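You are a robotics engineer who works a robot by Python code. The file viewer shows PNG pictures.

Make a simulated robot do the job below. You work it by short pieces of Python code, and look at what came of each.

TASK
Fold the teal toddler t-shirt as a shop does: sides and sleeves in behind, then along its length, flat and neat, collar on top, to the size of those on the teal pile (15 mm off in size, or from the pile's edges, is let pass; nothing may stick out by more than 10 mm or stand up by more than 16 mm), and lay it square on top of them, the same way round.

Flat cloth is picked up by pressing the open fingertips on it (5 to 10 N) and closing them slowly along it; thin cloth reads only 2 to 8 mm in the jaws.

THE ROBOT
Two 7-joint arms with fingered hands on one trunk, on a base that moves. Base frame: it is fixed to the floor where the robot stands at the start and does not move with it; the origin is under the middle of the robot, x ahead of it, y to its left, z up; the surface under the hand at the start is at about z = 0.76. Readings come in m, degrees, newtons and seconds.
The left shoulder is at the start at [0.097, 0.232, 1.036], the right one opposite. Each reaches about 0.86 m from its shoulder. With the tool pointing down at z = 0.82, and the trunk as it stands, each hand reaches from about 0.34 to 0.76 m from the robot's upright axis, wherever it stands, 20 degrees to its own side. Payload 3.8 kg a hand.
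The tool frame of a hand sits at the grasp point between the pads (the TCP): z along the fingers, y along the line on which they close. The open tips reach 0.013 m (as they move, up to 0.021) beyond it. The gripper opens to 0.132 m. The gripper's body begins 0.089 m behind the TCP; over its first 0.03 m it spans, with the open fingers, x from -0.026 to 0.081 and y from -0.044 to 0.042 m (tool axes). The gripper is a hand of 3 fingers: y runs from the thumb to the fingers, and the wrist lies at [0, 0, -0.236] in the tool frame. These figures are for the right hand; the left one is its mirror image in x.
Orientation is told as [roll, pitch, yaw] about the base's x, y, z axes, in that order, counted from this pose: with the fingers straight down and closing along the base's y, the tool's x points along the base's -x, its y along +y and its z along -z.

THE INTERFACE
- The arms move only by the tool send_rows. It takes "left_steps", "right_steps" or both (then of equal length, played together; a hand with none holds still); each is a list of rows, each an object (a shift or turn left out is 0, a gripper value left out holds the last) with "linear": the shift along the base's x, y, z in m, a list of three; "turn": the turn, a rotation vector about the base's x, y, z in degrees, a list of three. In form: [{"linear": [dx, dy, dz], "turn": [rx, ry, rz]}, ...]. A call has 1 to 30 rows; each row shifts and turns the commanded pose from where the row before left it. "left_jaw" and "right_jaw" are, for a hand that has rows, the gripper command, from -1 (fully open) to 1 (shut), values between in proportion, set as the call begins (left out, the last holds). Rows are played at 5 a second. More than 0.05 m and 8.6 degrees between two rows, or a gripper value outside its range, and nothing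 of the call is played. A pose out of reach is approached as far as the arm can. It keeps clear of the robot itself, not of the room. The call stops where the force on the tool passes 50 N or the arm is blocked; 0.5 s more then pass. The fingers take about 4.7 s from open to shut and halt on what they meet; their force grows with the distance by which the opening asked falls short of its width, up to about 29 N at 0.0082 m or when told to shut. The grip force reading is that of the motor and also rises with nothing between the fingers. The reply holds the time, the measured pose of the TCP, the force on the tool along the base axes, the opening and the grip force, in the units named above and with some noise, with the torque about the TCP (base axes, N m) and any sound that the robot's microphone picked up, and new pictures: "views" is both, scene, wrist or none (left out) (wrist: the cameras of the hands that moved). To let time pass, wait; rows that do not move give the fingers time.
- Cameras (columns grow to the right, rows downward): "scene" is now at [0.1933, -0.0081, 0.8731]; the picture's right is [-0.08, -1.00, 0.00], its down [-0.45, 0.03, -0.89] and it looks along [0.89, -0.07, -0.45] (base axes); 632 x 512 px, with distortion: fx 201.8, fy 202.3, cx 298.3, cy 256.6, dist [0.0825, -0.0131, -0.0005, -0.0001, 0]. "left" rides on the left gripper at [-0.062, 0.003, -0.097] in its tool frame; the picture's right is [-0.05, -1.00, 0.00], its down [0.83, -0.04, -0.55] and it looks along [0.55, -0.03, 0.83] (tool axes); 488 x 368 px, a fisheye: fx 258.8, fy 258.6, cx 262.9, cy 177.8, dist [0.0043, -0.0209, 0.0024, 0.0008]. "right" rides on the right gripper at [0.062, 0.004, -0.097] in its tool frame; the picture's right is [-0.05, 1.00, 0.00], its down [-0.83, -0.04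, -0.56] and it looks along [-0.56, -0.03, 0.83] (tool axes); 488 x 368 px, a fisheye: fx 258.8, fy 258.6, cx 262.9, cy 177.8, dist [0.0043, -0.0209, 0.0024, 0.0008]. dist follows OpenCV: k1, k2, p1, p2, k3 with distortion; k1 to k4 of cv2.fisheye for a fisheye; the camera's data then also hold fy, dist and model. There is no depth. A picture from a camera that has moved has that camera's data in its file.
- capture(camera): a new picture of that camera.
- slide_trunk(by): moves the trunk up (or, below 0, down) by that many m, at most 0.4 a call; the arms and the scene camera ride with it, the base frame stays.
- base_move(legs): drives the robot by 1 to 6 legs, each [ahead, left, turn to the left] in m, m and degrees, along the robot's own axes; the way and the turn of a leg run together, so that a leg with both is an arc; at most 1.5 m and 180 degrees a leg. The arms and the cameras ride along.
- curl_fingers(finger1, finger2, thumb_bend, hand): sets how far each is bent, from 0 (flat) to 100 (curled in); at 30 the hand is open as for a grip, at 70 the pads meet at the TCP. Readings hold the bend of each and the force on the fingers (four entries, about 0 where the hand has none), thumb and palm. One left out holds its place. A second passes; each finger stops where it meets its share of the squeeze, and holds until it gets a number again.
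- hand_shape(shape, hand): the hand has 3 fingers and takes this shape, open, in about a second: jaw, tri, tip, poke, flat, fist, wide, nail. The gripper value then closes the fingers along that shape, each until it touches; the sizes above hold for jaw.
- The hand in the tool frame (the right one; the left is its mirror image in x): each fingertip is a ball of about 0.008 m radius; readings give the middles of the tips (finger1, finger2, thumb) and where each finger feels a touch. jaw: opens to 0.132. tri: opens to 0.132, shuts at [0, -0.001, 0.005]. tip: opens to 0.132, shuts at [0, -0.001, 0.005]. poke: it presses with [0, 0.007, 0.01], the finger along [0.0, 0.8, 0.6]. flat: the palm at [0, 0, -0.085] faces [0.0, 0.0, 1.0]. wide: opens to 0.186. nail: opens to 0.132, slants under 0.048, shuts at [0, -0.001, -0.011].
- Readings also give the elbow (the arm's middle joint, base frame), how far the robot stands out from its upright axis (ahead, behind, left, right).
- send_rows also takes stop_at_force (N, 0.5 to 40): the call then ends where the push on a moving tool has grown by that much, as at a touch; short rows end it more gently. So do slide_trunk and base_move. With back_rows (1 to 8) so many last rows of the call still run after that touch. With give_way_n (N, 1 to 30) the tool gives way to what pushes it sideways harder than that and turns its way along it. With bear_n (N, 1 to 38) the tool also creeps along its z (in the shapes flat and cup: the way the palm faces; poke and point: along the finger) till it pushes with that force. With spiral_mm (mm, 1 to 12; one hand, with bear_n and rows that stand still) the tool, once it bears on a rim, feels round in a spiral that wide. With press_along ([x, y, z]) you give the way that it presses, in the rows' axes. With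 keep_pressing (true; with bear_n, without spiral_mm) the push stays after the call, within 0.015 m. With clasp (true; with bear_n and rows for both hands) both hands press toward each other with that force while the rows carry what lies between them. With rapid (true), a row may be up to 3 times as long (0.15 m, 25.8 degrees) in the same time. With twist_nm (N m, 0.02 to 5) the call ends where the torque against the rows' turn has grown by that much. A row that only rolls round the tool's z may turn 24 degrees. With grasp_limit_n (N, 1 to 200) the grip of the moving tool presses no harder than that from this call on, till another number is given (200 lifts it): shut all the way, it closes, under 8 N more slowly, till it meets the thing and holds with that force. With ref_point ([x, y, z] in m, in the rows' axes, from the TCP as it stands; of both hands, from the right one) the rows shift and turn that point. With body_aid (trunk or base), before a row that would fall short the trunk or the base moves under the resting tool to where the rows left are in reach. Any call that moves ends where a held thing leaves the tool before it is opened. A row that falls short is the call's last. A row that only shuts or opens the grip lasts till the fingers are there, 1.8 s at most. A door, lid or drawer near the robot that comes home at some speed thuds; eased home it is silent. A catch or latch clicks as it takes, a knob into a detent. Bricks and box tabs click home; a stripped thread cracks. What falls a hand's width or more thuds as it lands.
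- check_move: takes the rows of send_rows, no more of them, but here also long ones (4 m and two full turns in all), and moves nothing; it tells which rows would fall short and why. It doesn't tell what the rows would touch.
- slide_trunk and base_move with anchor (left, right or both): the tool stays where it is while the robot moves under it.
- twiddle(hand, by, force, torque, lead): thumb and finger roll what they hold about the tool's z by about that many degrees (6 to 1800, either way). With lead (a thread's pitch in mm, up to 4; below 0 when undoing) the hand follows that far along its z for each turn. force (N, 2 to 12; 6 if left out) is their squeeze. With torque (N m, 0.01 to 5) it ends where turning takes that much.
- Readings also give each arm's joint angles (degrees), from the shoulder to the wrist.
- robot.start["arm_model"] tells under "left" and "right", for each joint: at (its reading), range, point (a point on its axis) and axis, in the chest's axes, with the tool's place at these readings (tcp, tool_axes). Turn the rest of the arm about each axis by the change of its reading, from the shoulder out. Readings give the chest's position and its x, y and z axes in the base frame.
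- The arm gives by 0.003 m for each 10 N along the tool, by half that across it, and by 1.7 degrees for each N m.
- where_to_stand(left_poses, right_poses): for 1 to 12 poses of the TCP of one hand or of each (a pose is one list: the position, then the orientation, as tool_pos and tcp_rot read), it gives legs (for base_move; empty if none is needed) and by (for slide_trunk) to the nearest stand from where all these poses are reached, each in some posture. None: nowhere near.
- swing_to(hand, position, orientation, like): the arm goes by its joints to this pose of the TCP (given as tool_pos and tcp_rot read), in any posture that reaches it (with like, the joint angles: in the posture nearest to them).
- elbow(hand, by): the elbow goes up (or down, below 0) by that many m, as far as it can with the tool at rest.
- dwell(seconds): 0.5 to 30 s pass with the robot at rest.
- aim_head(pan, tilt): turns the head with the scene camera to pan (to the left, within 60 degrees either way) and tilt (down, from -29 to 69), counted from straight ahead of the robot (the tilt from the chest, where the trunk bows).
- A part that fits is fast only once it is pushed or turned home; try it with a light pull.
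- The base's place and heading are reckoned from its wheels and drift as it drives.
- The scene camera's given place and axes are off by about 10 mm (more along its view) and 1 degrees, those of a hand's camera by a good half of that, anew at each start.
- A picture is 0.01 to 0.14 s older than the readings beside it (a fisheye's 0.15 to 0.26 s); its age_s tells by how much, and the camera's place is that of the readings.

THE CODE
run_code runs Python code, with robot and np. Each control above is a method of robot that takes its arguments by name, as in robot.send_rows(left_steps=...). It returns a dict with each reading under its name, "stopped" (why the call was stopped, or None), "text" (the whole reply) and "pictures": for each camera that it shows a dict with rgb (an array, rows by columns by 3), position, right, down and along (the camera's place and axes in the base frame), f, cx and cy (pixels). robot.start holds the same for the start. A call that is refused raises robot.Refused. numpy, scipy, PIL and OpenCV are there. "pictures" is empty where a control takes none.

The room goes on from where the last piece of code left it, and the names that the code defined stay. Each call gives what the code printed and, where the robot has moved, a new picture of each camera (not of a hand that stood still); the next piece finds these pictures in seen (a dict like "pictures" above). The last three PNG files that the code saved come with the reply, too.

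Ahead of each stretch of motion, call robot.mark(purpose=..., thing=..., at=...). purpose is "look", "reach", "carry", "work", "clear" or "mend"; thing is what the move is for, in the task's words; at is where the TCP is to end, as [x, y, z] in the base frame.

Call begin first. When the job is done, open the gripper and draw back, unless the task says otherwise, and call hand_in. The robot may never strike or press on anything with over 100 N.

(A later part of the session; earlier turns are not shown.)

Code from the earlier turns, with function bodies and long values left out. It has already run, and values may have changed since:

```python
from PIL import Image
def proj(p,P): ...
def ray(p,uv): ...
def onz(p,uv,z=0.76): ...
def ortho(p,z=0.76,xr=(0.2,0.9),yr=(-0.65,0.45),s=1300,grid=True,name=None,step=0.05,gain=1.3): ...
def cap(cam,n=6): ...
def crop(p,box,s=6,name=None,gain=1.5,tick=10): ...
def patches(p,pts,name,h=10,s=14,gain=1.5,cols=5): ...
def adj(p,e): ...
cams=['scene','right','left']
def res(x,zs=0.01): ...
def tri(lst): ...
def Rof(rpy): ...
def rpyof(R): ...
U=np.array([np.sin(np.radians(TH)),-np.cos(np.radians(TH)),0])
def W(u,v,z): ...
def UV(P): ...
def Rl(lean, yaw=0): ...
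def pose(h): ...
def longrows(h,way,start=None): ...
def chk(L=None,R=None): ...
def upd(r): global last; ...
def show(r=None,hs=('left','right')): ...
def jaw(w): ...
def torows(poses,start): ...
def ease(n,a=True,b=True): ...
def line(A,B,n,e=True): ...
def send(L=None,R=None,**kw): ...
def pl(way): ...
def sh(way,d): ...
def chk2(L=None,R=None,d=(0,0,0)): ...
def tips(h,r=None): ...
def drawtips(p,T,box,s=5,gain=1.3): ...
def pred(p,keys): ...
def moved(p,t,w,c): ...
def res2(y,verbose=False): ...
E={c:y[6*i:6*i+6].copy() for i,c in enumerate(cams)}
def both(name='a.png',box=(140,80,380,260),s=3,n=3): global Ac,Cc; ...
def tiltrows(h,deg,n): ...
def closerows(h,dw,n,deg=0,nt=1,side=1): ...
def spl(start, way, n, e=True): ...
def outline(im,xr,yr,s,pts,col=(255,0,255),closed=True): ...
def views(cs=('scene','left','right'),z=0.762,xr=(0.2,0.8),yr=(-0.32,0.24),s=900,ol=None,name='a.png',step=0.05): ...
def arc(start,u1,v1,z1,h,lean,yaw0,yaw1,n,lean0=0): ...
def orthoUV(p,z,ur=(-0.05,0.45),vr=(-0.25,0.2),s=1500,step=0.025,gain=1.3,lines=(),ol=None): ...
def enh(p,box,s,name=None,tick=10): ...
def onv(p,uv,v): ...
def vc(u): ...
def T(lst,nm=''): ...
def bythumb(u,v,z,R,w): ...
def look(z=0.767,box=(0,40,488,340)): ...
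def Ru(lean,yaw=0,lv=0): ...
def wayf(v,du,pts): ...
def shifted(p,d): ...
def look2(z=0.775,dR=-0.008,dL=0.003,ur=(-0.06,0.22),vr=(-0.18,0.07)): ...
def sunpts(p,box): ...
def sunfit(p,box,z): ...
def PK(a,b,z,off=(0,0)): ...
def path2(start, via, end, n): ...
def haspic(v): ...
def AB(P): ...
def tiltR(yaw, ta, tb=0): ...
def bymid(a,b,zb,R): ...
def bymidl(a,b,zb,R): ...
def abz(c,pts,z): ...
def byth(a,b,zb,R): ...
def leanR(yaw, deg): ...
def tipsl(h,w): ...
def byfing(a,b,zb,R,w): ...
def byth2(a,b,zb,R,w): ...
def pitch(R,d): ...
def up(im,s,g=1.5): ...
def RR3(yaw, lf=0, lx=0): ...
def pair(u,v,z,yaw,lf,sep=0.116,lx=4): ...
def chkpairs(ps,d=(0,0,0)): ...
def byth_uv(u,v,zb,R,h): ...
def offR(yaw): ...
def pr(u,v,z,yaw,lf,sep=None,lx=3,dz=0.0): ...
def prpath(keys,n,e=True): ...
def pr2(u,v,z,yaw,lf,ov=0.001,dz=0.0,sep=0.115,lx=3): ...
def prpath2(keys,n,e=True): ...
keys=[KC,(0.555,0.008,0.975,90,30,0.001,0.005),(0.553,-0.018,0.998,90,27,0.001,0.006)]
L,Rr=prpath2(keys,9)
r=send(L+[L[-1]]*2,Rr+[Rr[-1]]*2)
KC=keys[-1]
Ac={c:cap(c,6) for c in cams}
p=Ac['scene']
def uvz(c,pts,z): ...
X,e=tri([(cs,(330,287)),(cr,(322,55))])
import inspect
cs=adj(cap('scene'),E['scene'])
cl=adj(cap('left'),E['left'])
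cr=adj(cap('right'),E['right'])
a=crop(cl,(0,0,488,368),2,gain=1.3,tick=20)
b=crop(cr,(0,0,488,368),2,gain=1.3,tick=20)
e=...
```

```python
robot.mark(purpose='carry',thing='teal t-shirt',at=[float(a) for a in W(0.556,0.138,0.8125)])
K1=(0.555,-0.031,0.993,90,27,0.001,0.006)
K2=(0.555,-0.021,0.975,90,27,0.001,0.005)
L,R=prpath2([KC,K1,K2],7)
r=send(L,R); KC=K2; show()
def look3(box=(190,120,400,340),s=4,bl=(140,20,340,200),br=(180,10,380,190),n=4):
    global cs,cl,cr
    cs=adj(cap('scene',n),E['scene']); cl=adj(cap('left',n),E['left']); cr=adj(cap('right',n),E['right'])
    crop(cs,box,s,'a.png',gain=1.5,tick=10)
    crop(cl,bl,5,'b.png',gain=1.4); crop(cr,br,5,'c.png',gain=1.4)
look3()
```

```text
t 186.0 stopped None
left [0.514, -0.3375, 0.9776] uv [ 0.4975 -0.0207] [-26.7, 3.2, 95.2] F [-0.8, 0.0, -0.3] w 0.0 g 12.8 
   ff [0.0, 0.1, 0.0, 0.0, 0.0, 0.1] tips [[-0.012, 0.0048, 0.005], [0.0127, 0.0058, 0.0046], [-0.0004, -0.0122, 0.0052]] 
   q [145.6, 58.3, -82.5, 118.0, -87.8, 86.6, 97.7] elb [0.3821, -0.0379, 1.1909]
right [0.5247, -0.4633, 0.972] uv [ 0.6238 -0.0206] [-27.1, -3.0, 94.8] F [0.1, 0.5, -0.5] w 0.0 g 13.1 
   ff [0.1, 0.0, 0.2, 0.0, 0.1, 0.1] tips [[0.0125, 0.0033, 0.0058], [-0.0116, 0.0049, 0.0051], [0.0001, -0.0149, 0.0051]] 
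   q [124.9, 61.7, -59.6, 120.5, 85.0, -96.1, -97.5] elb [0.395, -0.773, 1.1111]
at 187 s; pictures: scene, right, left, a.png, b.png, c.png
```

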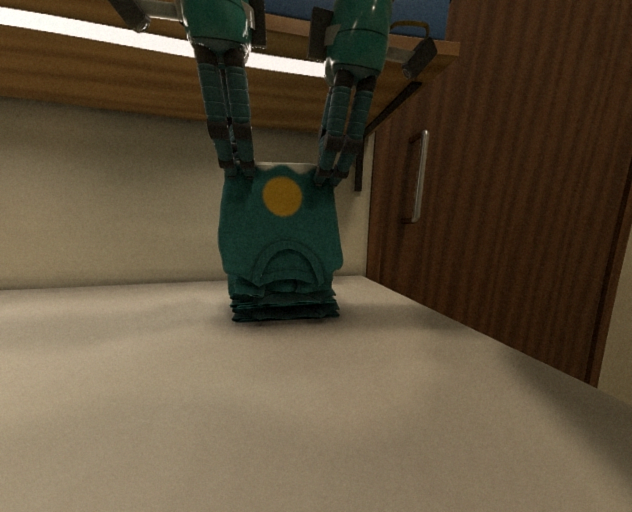

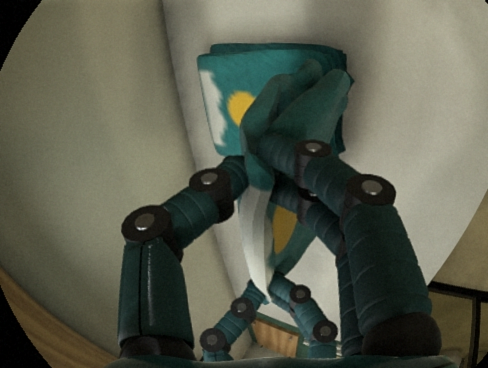

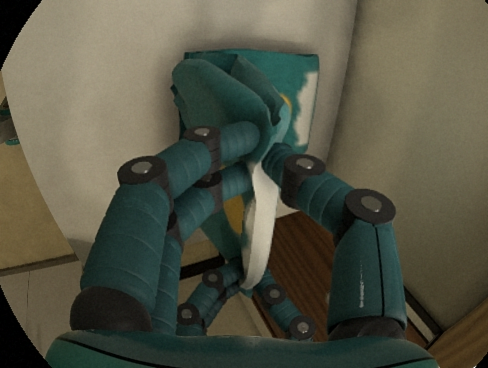

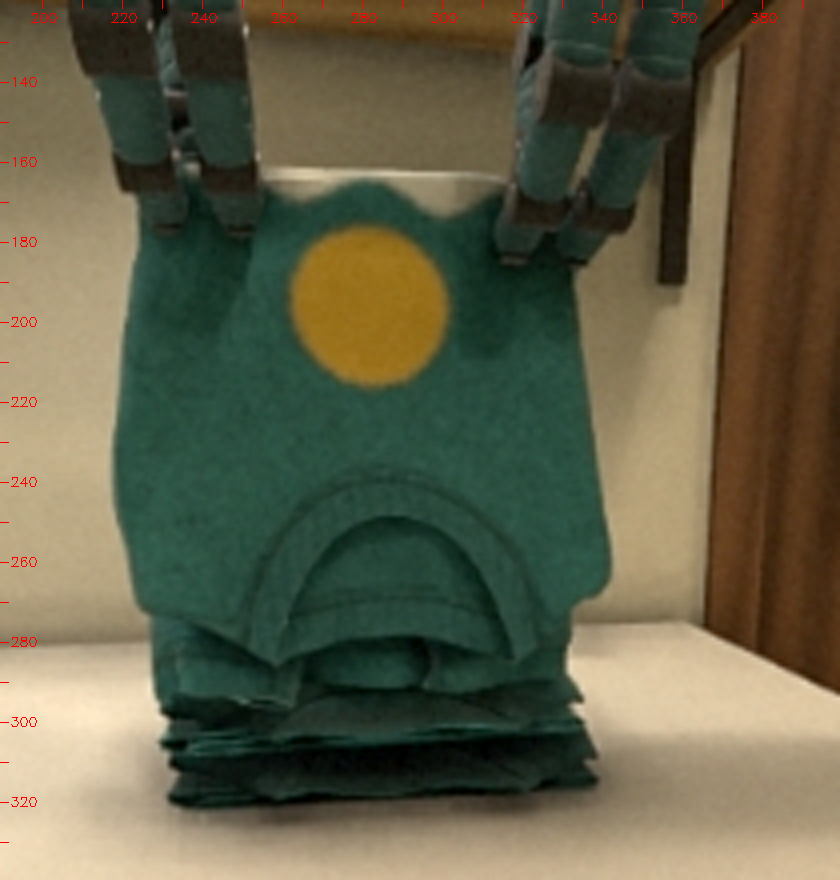

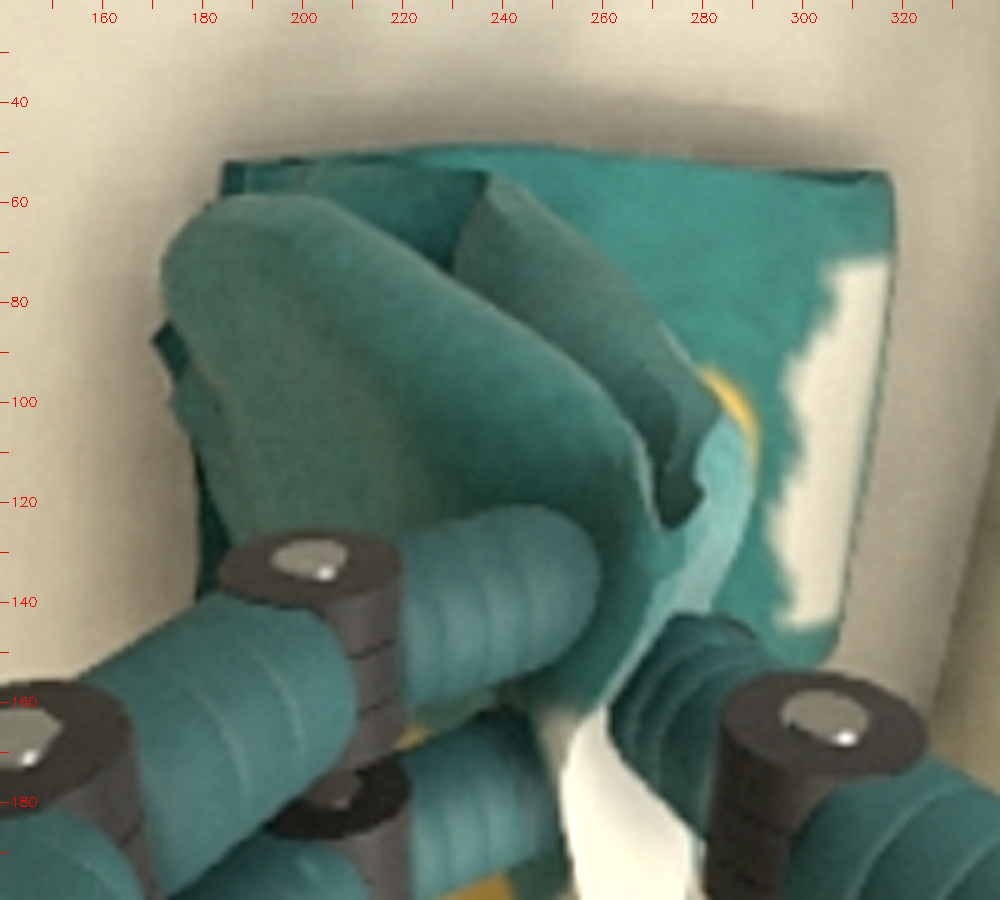

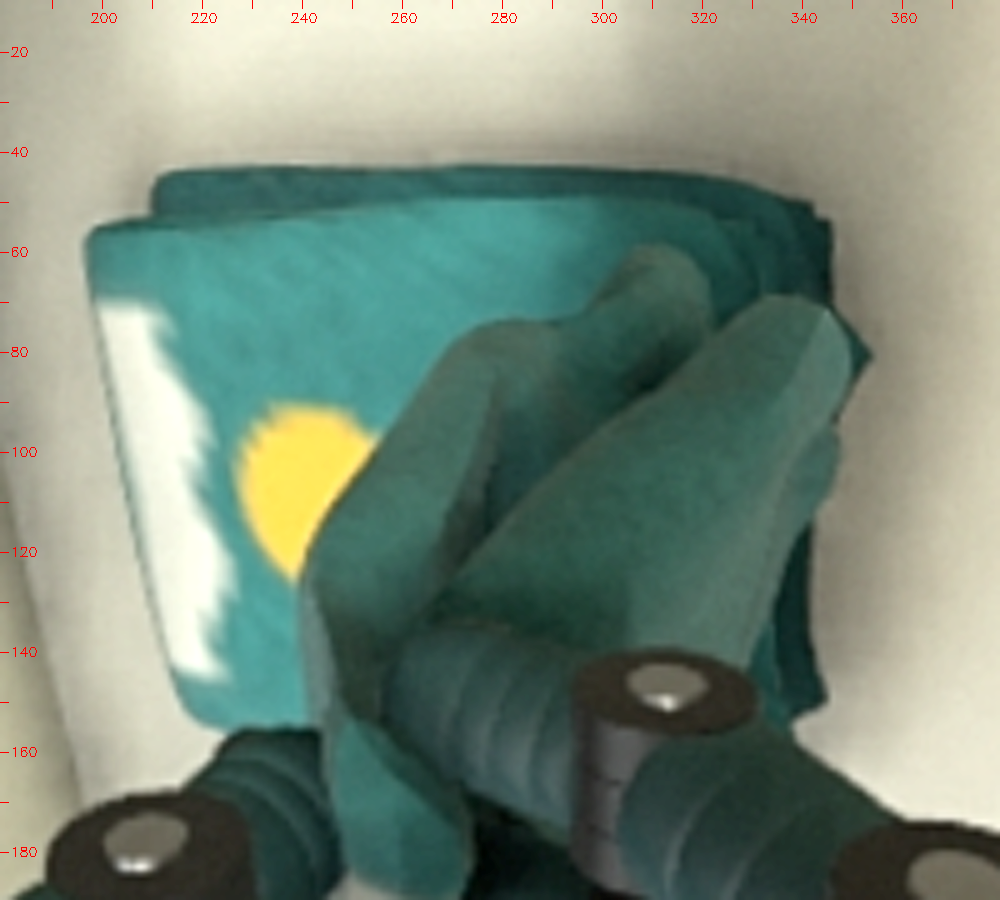

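```python
cs=adj(cap('scene',16),E['scene']); cl=adj(cap('left',12),E['left']); cr=adj(cap('right',12),E['right'])
crop(cs,(215,255,350,330),9,'a.png',gain=2.6,tick=10)
crop(cl,(160,35,290,135),9,'b.png',gain=1.8); crop(cr,(240,35,365,135),9,'c.png',gain=1.8)
print(uvz(cs,[(230,295),(262,296),(280,291),(297,291),(328,290)],0.793))
print(uvz(cl,[(188,53),(200,53),(237,54)],0.794), uvz(cr,[(300,55),(310,58),(322,70),(330,55)],0.794))
```

```text
[[476.0, 15.0], [526.0, 1.0], [556.0, 22.0], [584.0, 18.0], [638.0, 16.0]]
[[473.0, -13.0], [474.0, 1.0], [477.0, 44.0]] [[649.0, 24.0], [647.0, 13.0], [634.0, -0.0], [652.0, -9.0]]
at 187 s; pictures: a.png, b.png, c.png
```

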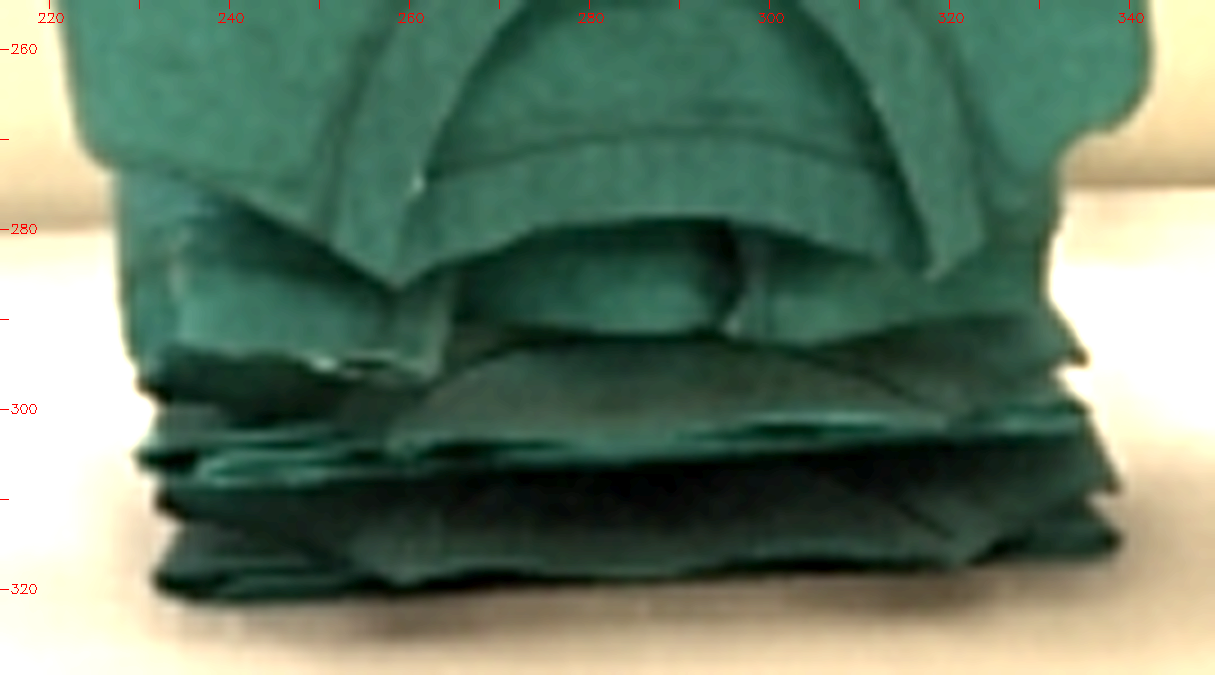

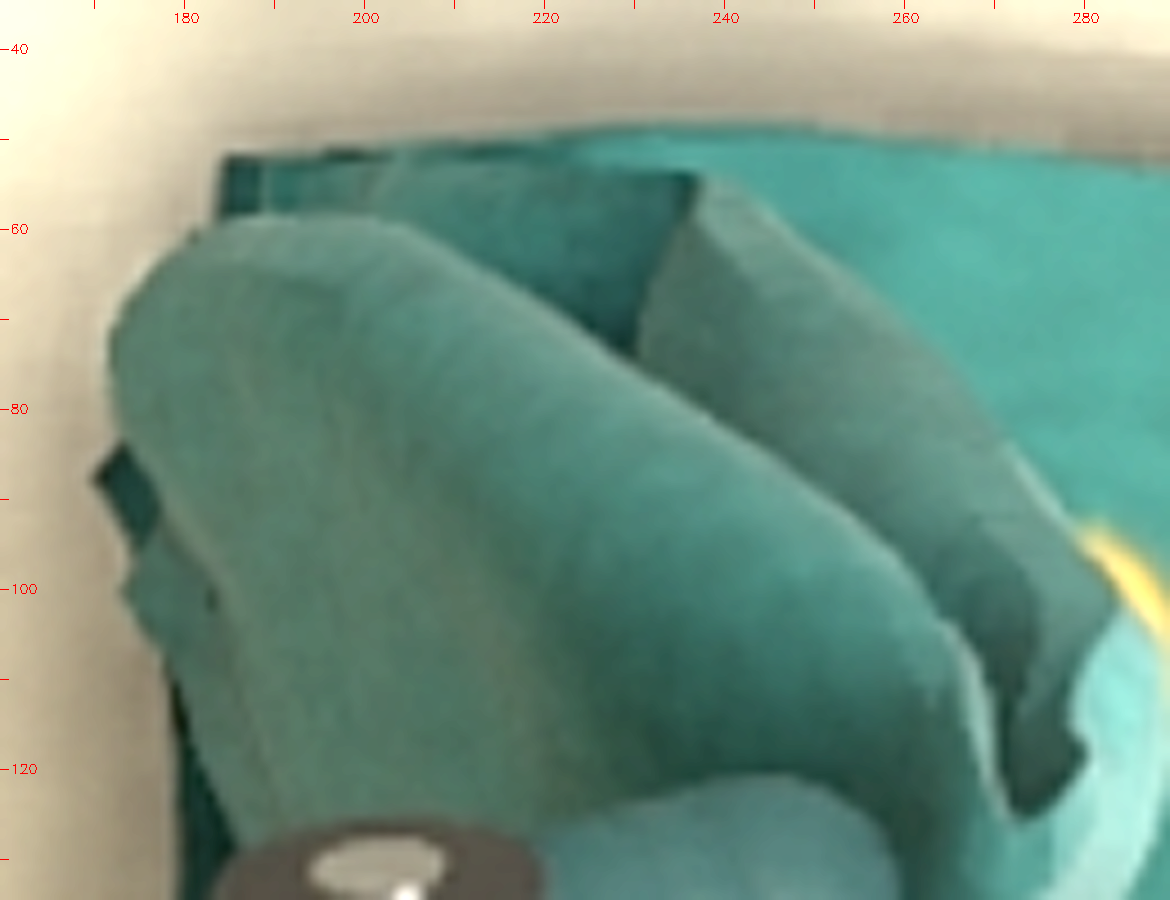

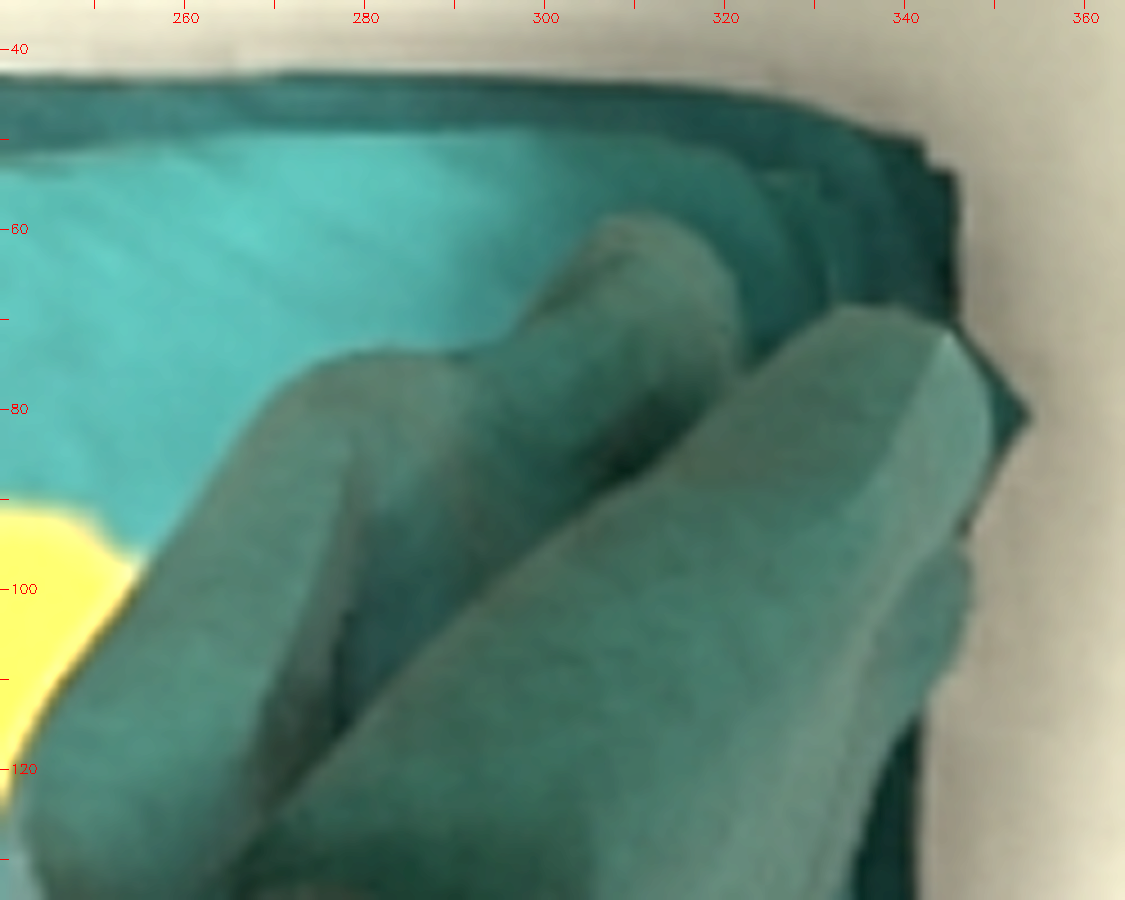

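```python
robot.mark(purpose='mend',thing='teal t-shirt',at=[float(a) for a in W(0.555,-0.012,0.977)])
K1=(0.555,-0.026,0.998,90,27,-0.002,0.004)
K2=(0.555,-0.048,1.002,90,27,-0.006,0.003)
L,R=prpath2([KC,K1,K2],6)
r=send(L+[L[-1]],R+[R[-1]]); KC=K2; show()
look3(box=(205,230,365,335),s=7,n=6)
```

```text
t 188.3 stopped None
left [0.4868, -0.3393, 1.0039] uv [ 0.497 -0.048] [-27.0, 2.9, 94.6] F [-1.0, -0.2, -0.5] w 0.0 g 13.0 
   ff [0.0, 0.0, 0.0, 0.1, 0.0, 0.1] tips [[-0.012, 0.0048, 0.005], [0.0127, 0.0058, 0.0046], [-0.0004, -0.0122, 0.0052]] 
   q [148.8, 58.6, -79.5, 120.0, -83.6, 89.7, 99.4] elb [0.373, -0.038, 1.2059]
right [0.4922, -0.4662, 1.0001] uv [ 0.6239 -0.0532] [-27.1, -3.0, 94.7] F [0.2, 0.7, -0.5] w 0.0 g 13.1 
   ff [0.0, 0.1, 0.0, 0.0, 0.0, 0.0] tips [[0.0125, 0.0033, 0.0058], [-0.0119, 0.0058, 0.0049], [0.0001, -0.0149, 0.0051]] 
   q [128.3, 62.6, -56.3, 123.9, 90.6, -99.6, -93.7] elb [0.3889, -0.774, 1.128]
at 190 s; pictures: scene, right, left, a.png, b.png, c.png
```

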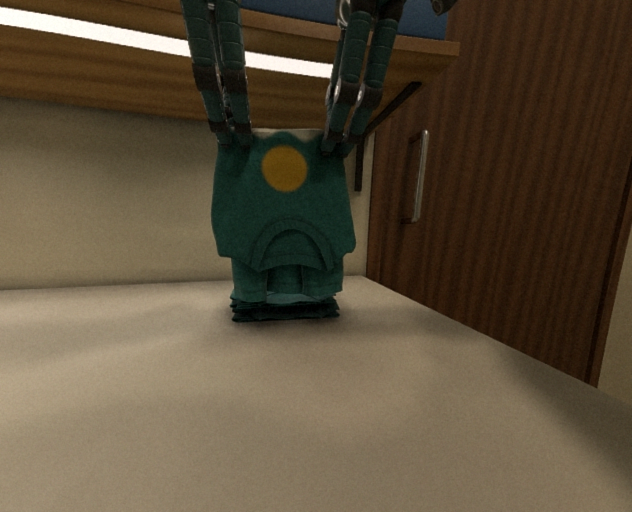

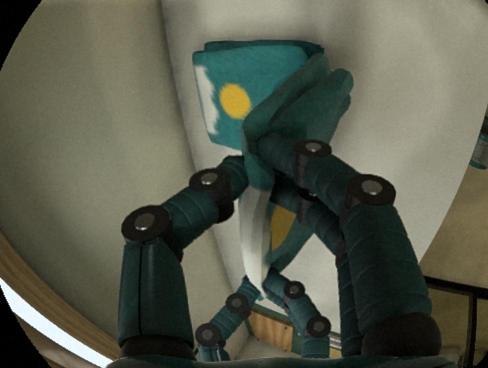

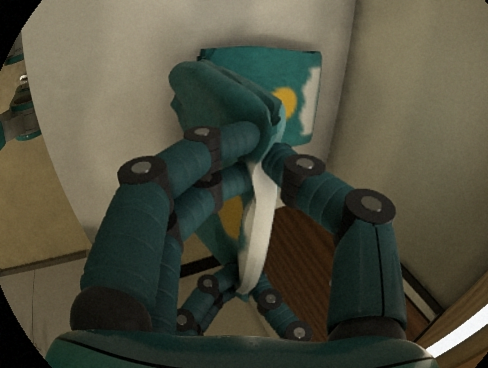

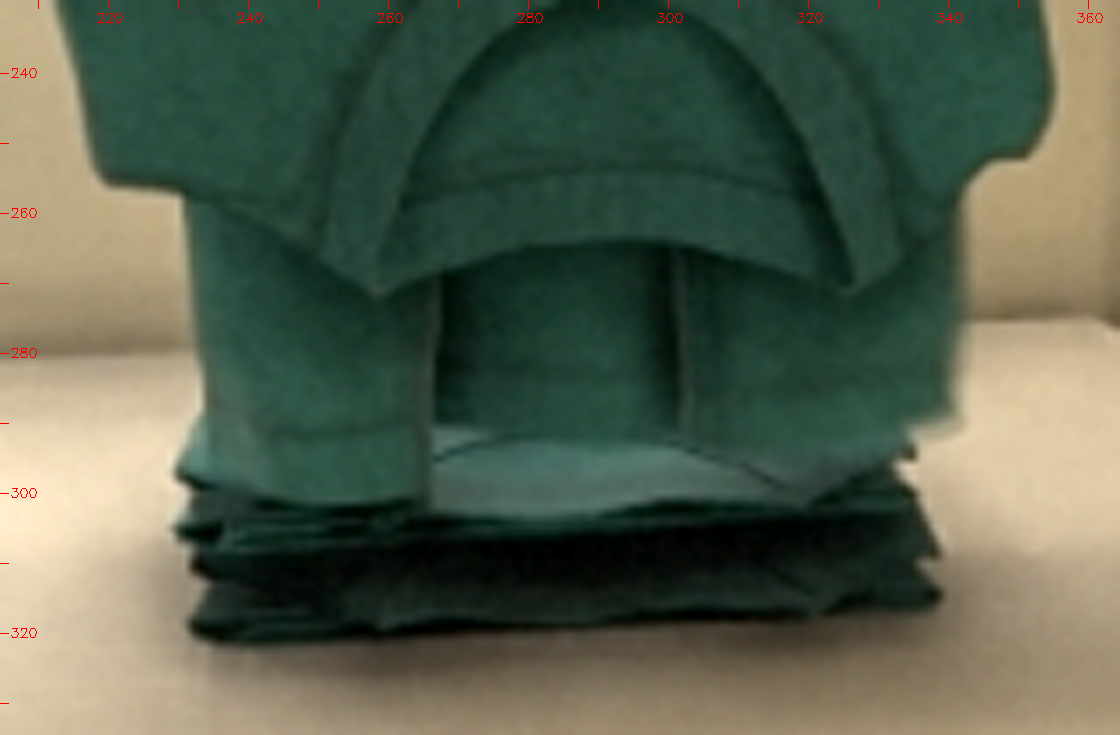

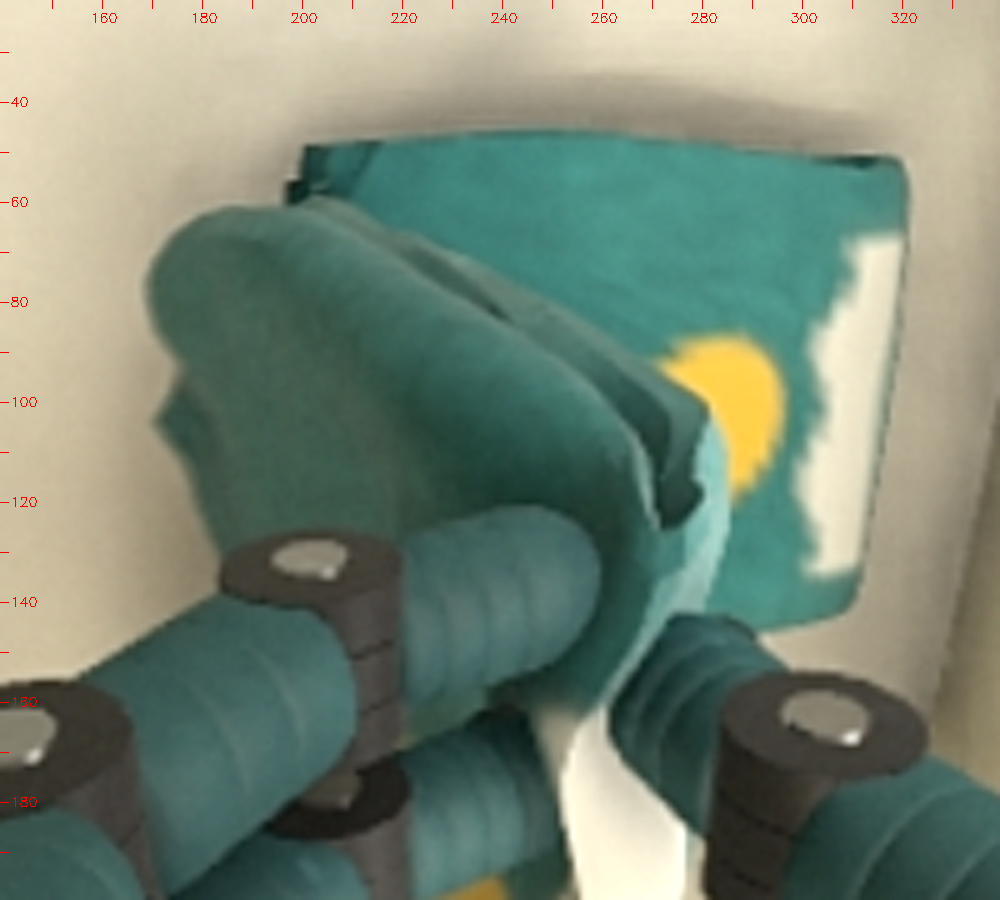

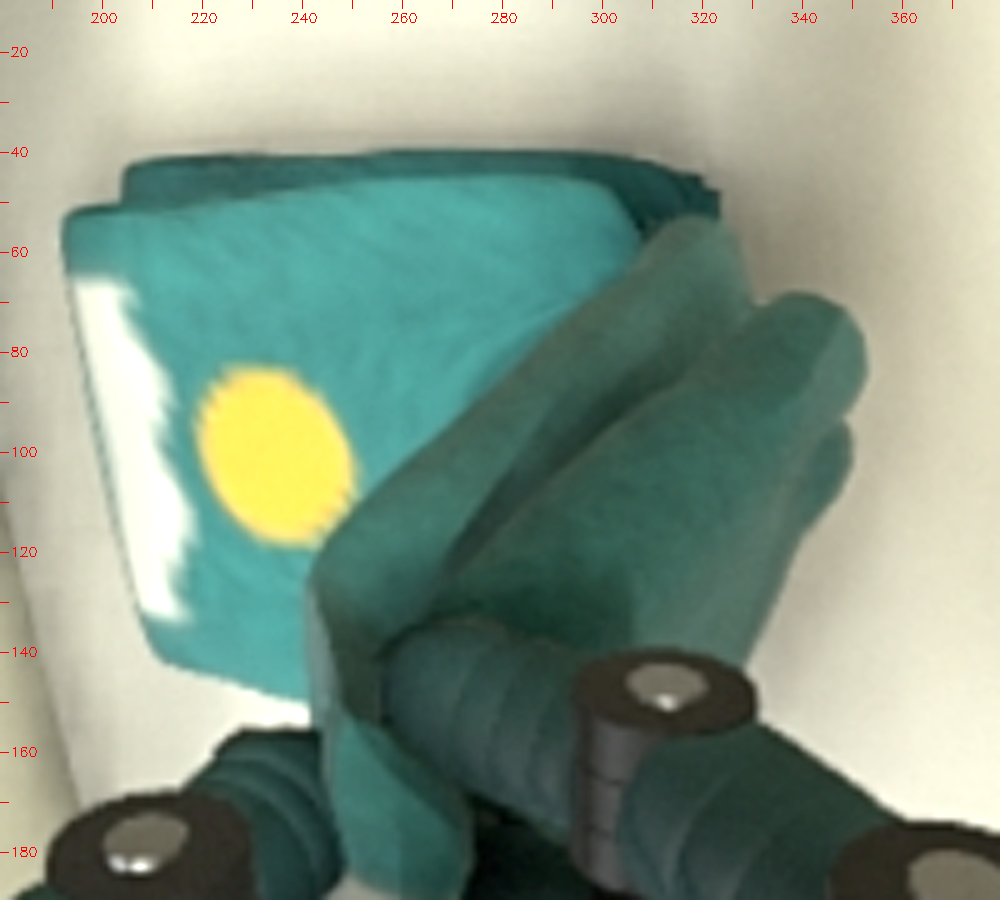

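```python
cs=adj(cap('scene',10),E['scene']); cl=adj(cap('left',6),E['left']); cr=adj(cap('right',6),E['right'])
crop(cs,(215,255,355,330),8,'a.png',gain=2.2,tick=10)
crop(cr,(280,30,365,110),10,'c.png',gain=1.8)
crs=shifted(cr,-0.011*U); css=shifted(cs,-0.006*U)
for a,b in [((341,290),(318,52)),((341,290),(322,54))]:
    X,e=tri([(css,a),(crs,b)]); print(UV(X),X[2],e)
for a,b in [((235,297),(203,59)),((236,298),(198,60))]:
    X,e=tri([(css,a),(cl,b)]); print(UV(X),X[2],e)
X,e=tri([(css,(258.5,272)),(cl,(170,104))]); print('tipL',UV(X),X[2],e)
X,e=tri([(css,(326,271.5)),(crs,(348,94))]); print('tipR',UV(X),X[2],e)
```

```text
[ 0.63959256 -0.02450567] 0.8053 [array([-0.1, -0. ]), array([ 0.1, -0.1])]
[ 0.63777908 -0.02937099] 0.8068 [array([-0., -0.]), array([ 0., -0.])]
[ 0.48299027 -0.01677441] 0.8002 [array([ 0.6, -0.2]), array([-0.2, -0.7])]
[ 0.48440664 -0.02261341] 0.8003 [array([ 0.1, -0. ]), array([-0. , -0.1])]
tipL [ 0.51780577 -0.06465563] 0.8459 [array([ 0.1, -0.1]), array([-0. , -0.2])]
tipR [ 0.6044634  -0.06520889] 0.8432 [array([1.3, 0.5]), array([-0.8,  1.5])]
at 190 s; pictures: a.png, c.png
```

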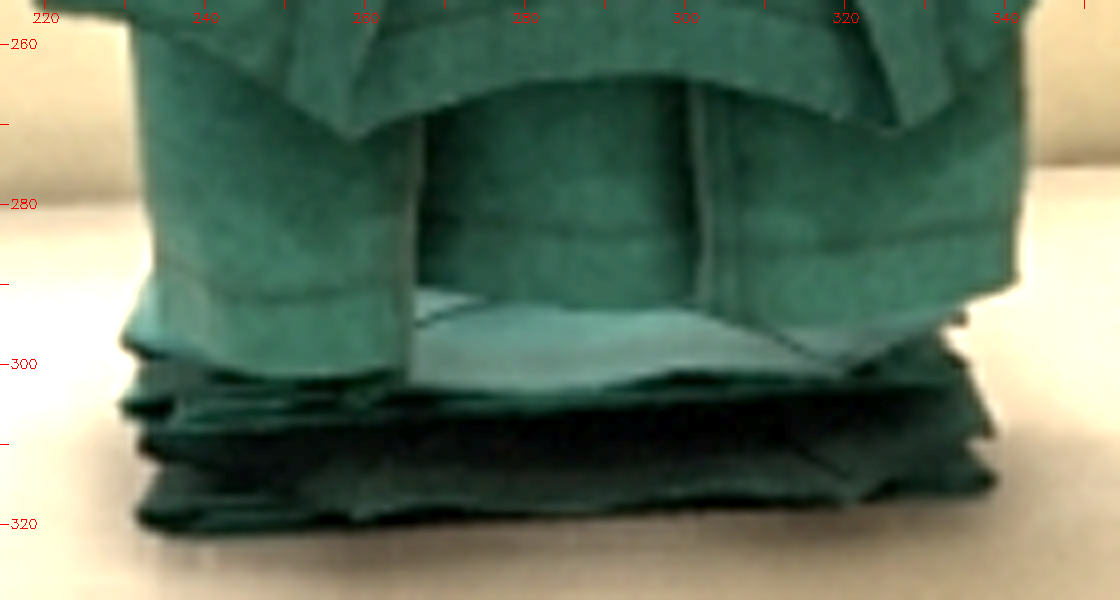

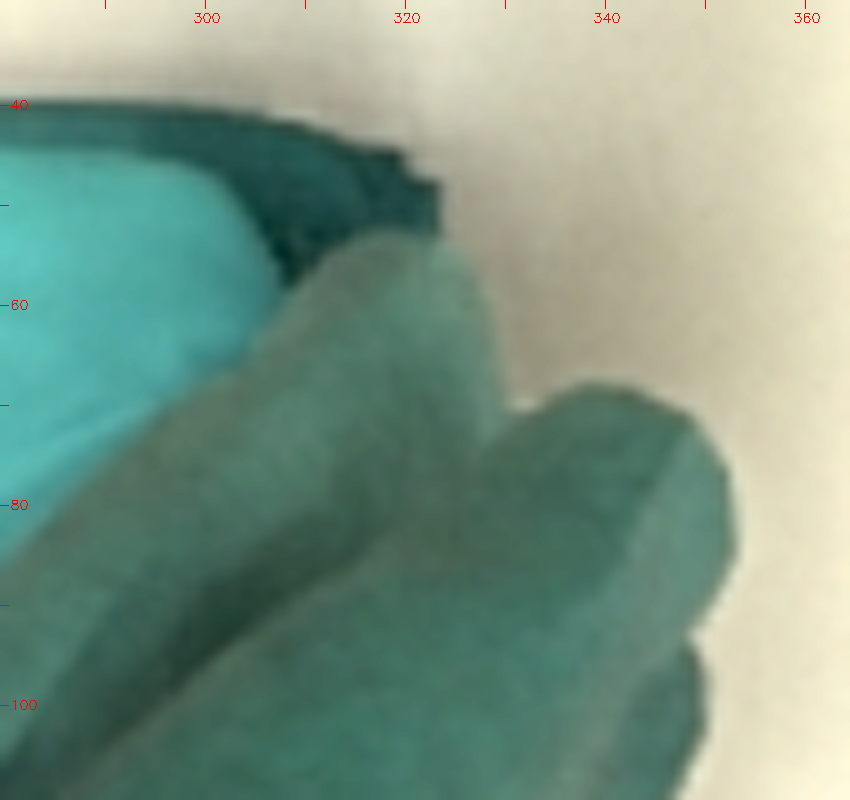

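```python
robot.mark(purpose='carry',thing='teal t-shirt',at=[float(a) for a in W(0.555,0.138,0.8125)])
K1=(0.553,-0.046,0.988,90,27,-0.004,0.006)
K2=(0.553,-0.030,0.980,90,27,-0.003,0.006)
K3=(0.553,-0.008,0.972,90,27,-0.002,0.005)
L,R=prpath2([KC,K1,K2,K3],9)
r=send(L,R); KC=K3; show()
look3(box=(205,230,365,335),s=7,n=8)
crop(cs,(215,255,355,330),8,'a.png',gain=2.4,tick=10);
```

```text
t 192.3 stopped None
left [0.5265, -0.3344, 0.9741] uv [ 0.4955 -0.008 ] [-26.9, 2.8, 94.7] F [-0.8, 0.0, -0.3] w 0.0 g 12.0 
   ff [0.0, 0.0, 0.0, 0.0, 0.0, 0.0] tips [[-0.012, 0.0048, 0.005], [0.0127, 0.0058, 0.0046], [-0.0004, -0.0122, 0.0052]] 
   q [144.5, 58.5, -82.9, 116.5, -89.0, 86.2, 95.3] elb [0.3838, -0.036, 1.186]
right [0.5347, -0.4595, 0.9694] uv [ 0.6208 -0.0103] [-26.9, -2.9, 94.8] F [0.1, 0.4, -0.4] w 0.0 g 12.7 
   ff [0.1, 0.1, 0.0, 0.1, 0.0, 0.0] tips [[0.0125, 0.0033, 0.0058], [-0.0117, 0.0054, 0.0053], [0.0001, -0.0149, 0.0051]] 
   q [125.0, 60.8, -60.6, 118.4, 84.2, -95.4, -98.8] elb [0.398, -0.7681, 1.109]
at 192 s; pictures: scene, right, left, b.png, c.png, a.png
```

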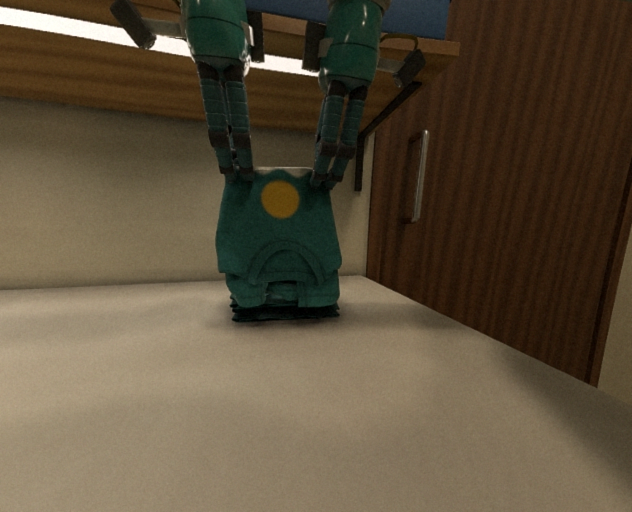

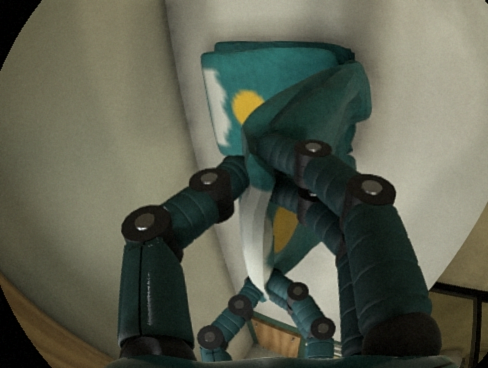

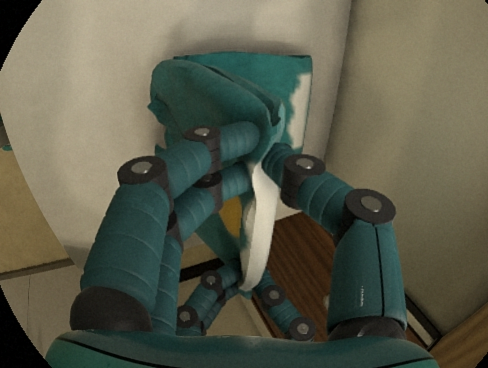

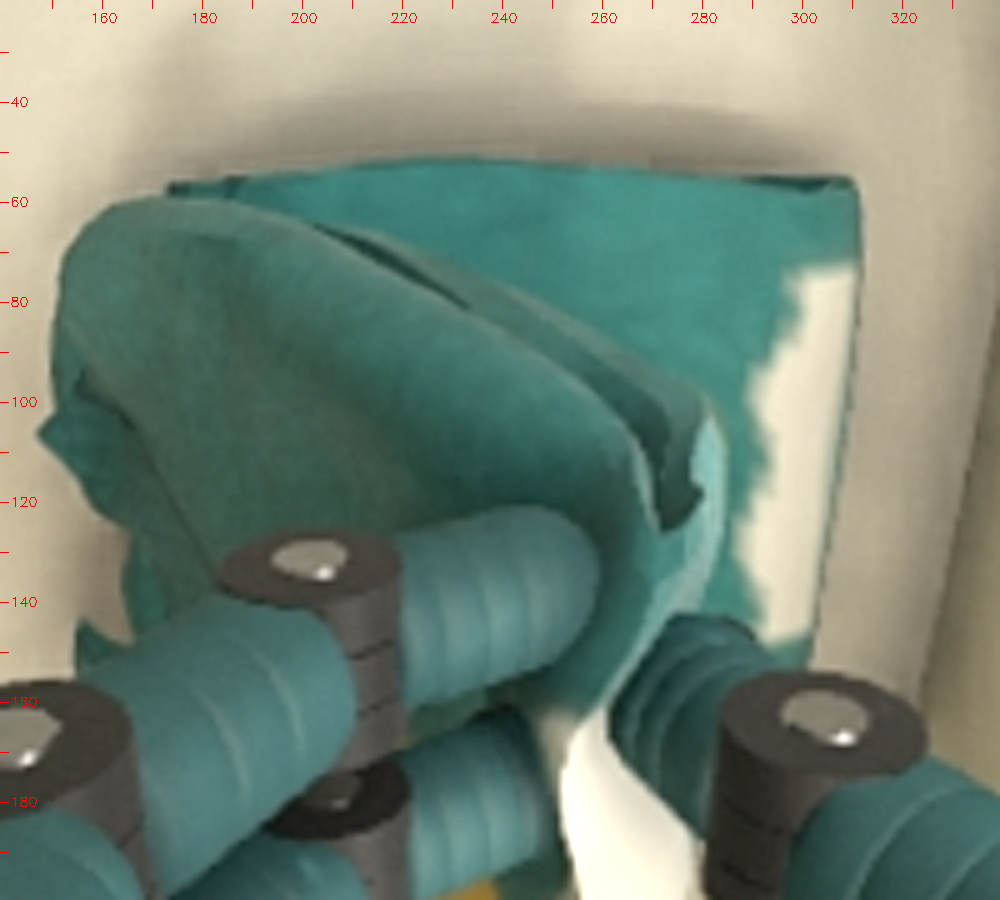

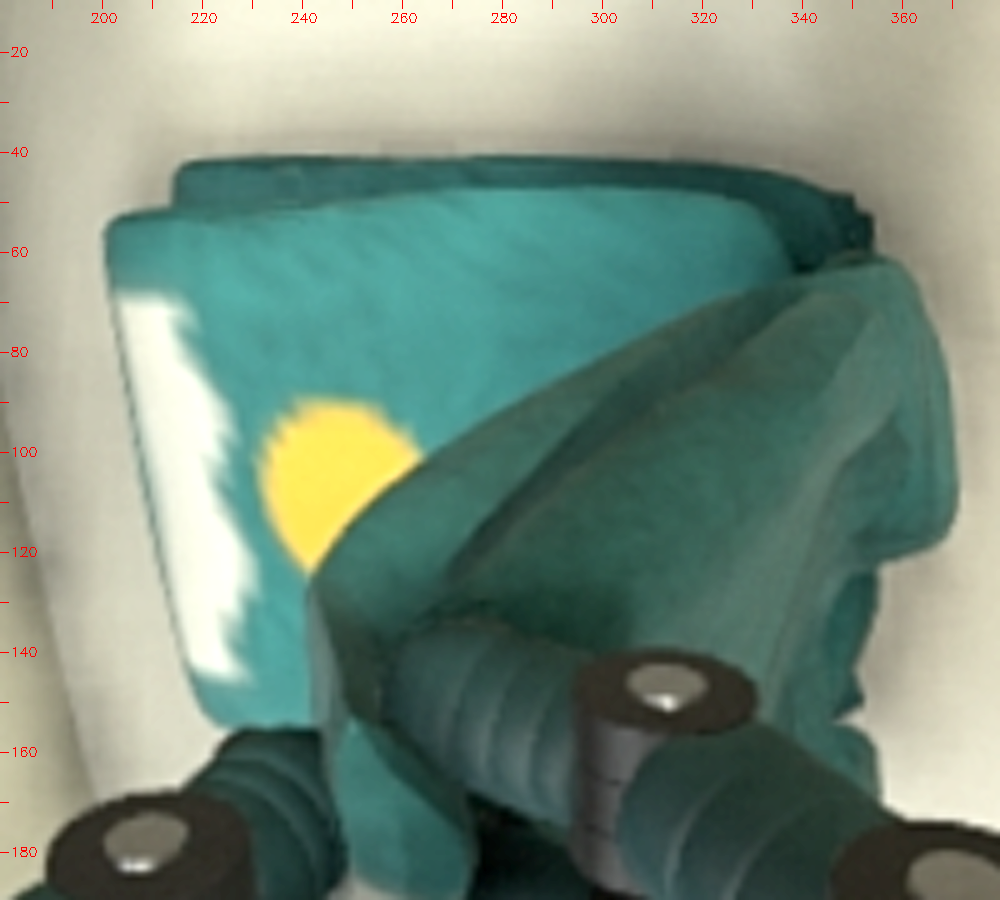

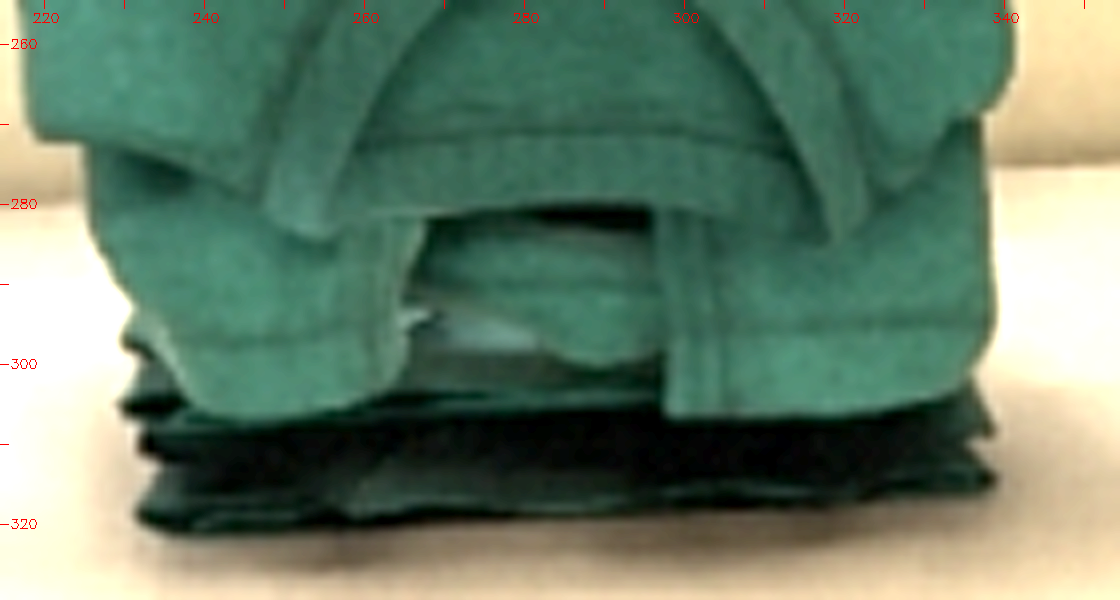

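```python
crs=shifted(cr,-0.011*U); css=shifted(cs,-0.006*U)
X,e=tri([(css,(297.5,306.5)),(crs,(369,117))]); print('flapR inner',UV(X),X[2],e)
X,e=tri([(css,(338,297)),(crs,(357,62))]); print('flapR outer',UV(X),X[2],e)
X,e=tri([(css,(240,305)),(cl,(153,72))]); print('flapL outer',UV(X),X[2],e)
X,e=tri([(css,(255,284)),(cl,(147.5,106))]); print('tipL',UV(X),X[2],e)
K1=(0.554,0.026,0.970,90,28,0.000,0.004)
L,R=prpath2([KC,K1],6)
r=send(L,R); KC=K1; show()
look3(box=(205,230,365,335),s=7,n=8,bl=(115,20,315,200),br=(200,10,400,190))
crop(cs,(215,255,355,330),8,'a.png',gain=2.4,tick=10);
```

```text
flapR inner [ 0.57131599 -0.04526524] 0.7899 [array([1.6, 0.8]), array([-1.,  2.])]
flapR outer [ 0.63403425 -0.02855476] 0.7956 [array([0.2, 0.1]), array([-0.1,  0.2])]
flapL outer [ 0.48822598 -0.03688305] 0.7941 [array([-2.4,  0.8]), array([0.9, 2.8])]
tipL [ 0.51146326 -0.04816707] 0.8261 [array([-0.6,  0.3]), array([0.2, 0.8])]
t 194.2 stopped None
left [0.5607, -0.3327, 0.9725] uv [0.4966 0.0262] [-28.1, 3.3, 94.9] F [-1.0, 0.7, -0.7] w 0.0 g 12.9 
   ff [0.0, 0.0, 0.0, 0.0, 0.0, 0.1] tips [[-0.012, 0.0048, 0.005], [0.0127, 0.0058, 0.0046], [-0.0004, -0.0122, 0.0052]] 
   q [142.6, 57.8, -83.5, 111.5, -92.0, 84.8, 91.2] elb [0.39, -0.0369, 1.1769]
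right [0.5709, -0.4583, 0.9679] uv [0.6227 0.0259] [-27.8, -3.2, 94.8] F [-0.2, 0.2, -0.5] w 0.0 g 13.0 
   ff [0.0, 0.0, 0.0, 0.0, 0.0, 0.1] tips [[0.0125, 0.0033, 0.0058], [-0.0117, 0.0054, 0.0053], [0.0001, -0.0149, 0.0051]] 
   q [123.9, 59.4, -61.4, 112.1, 81.0, -93.4, -104.2] elb [0.4029, -0.7631, 1.1031]
at 194 s; pictures: scene, right, left, b.png, c.png, a.png
```

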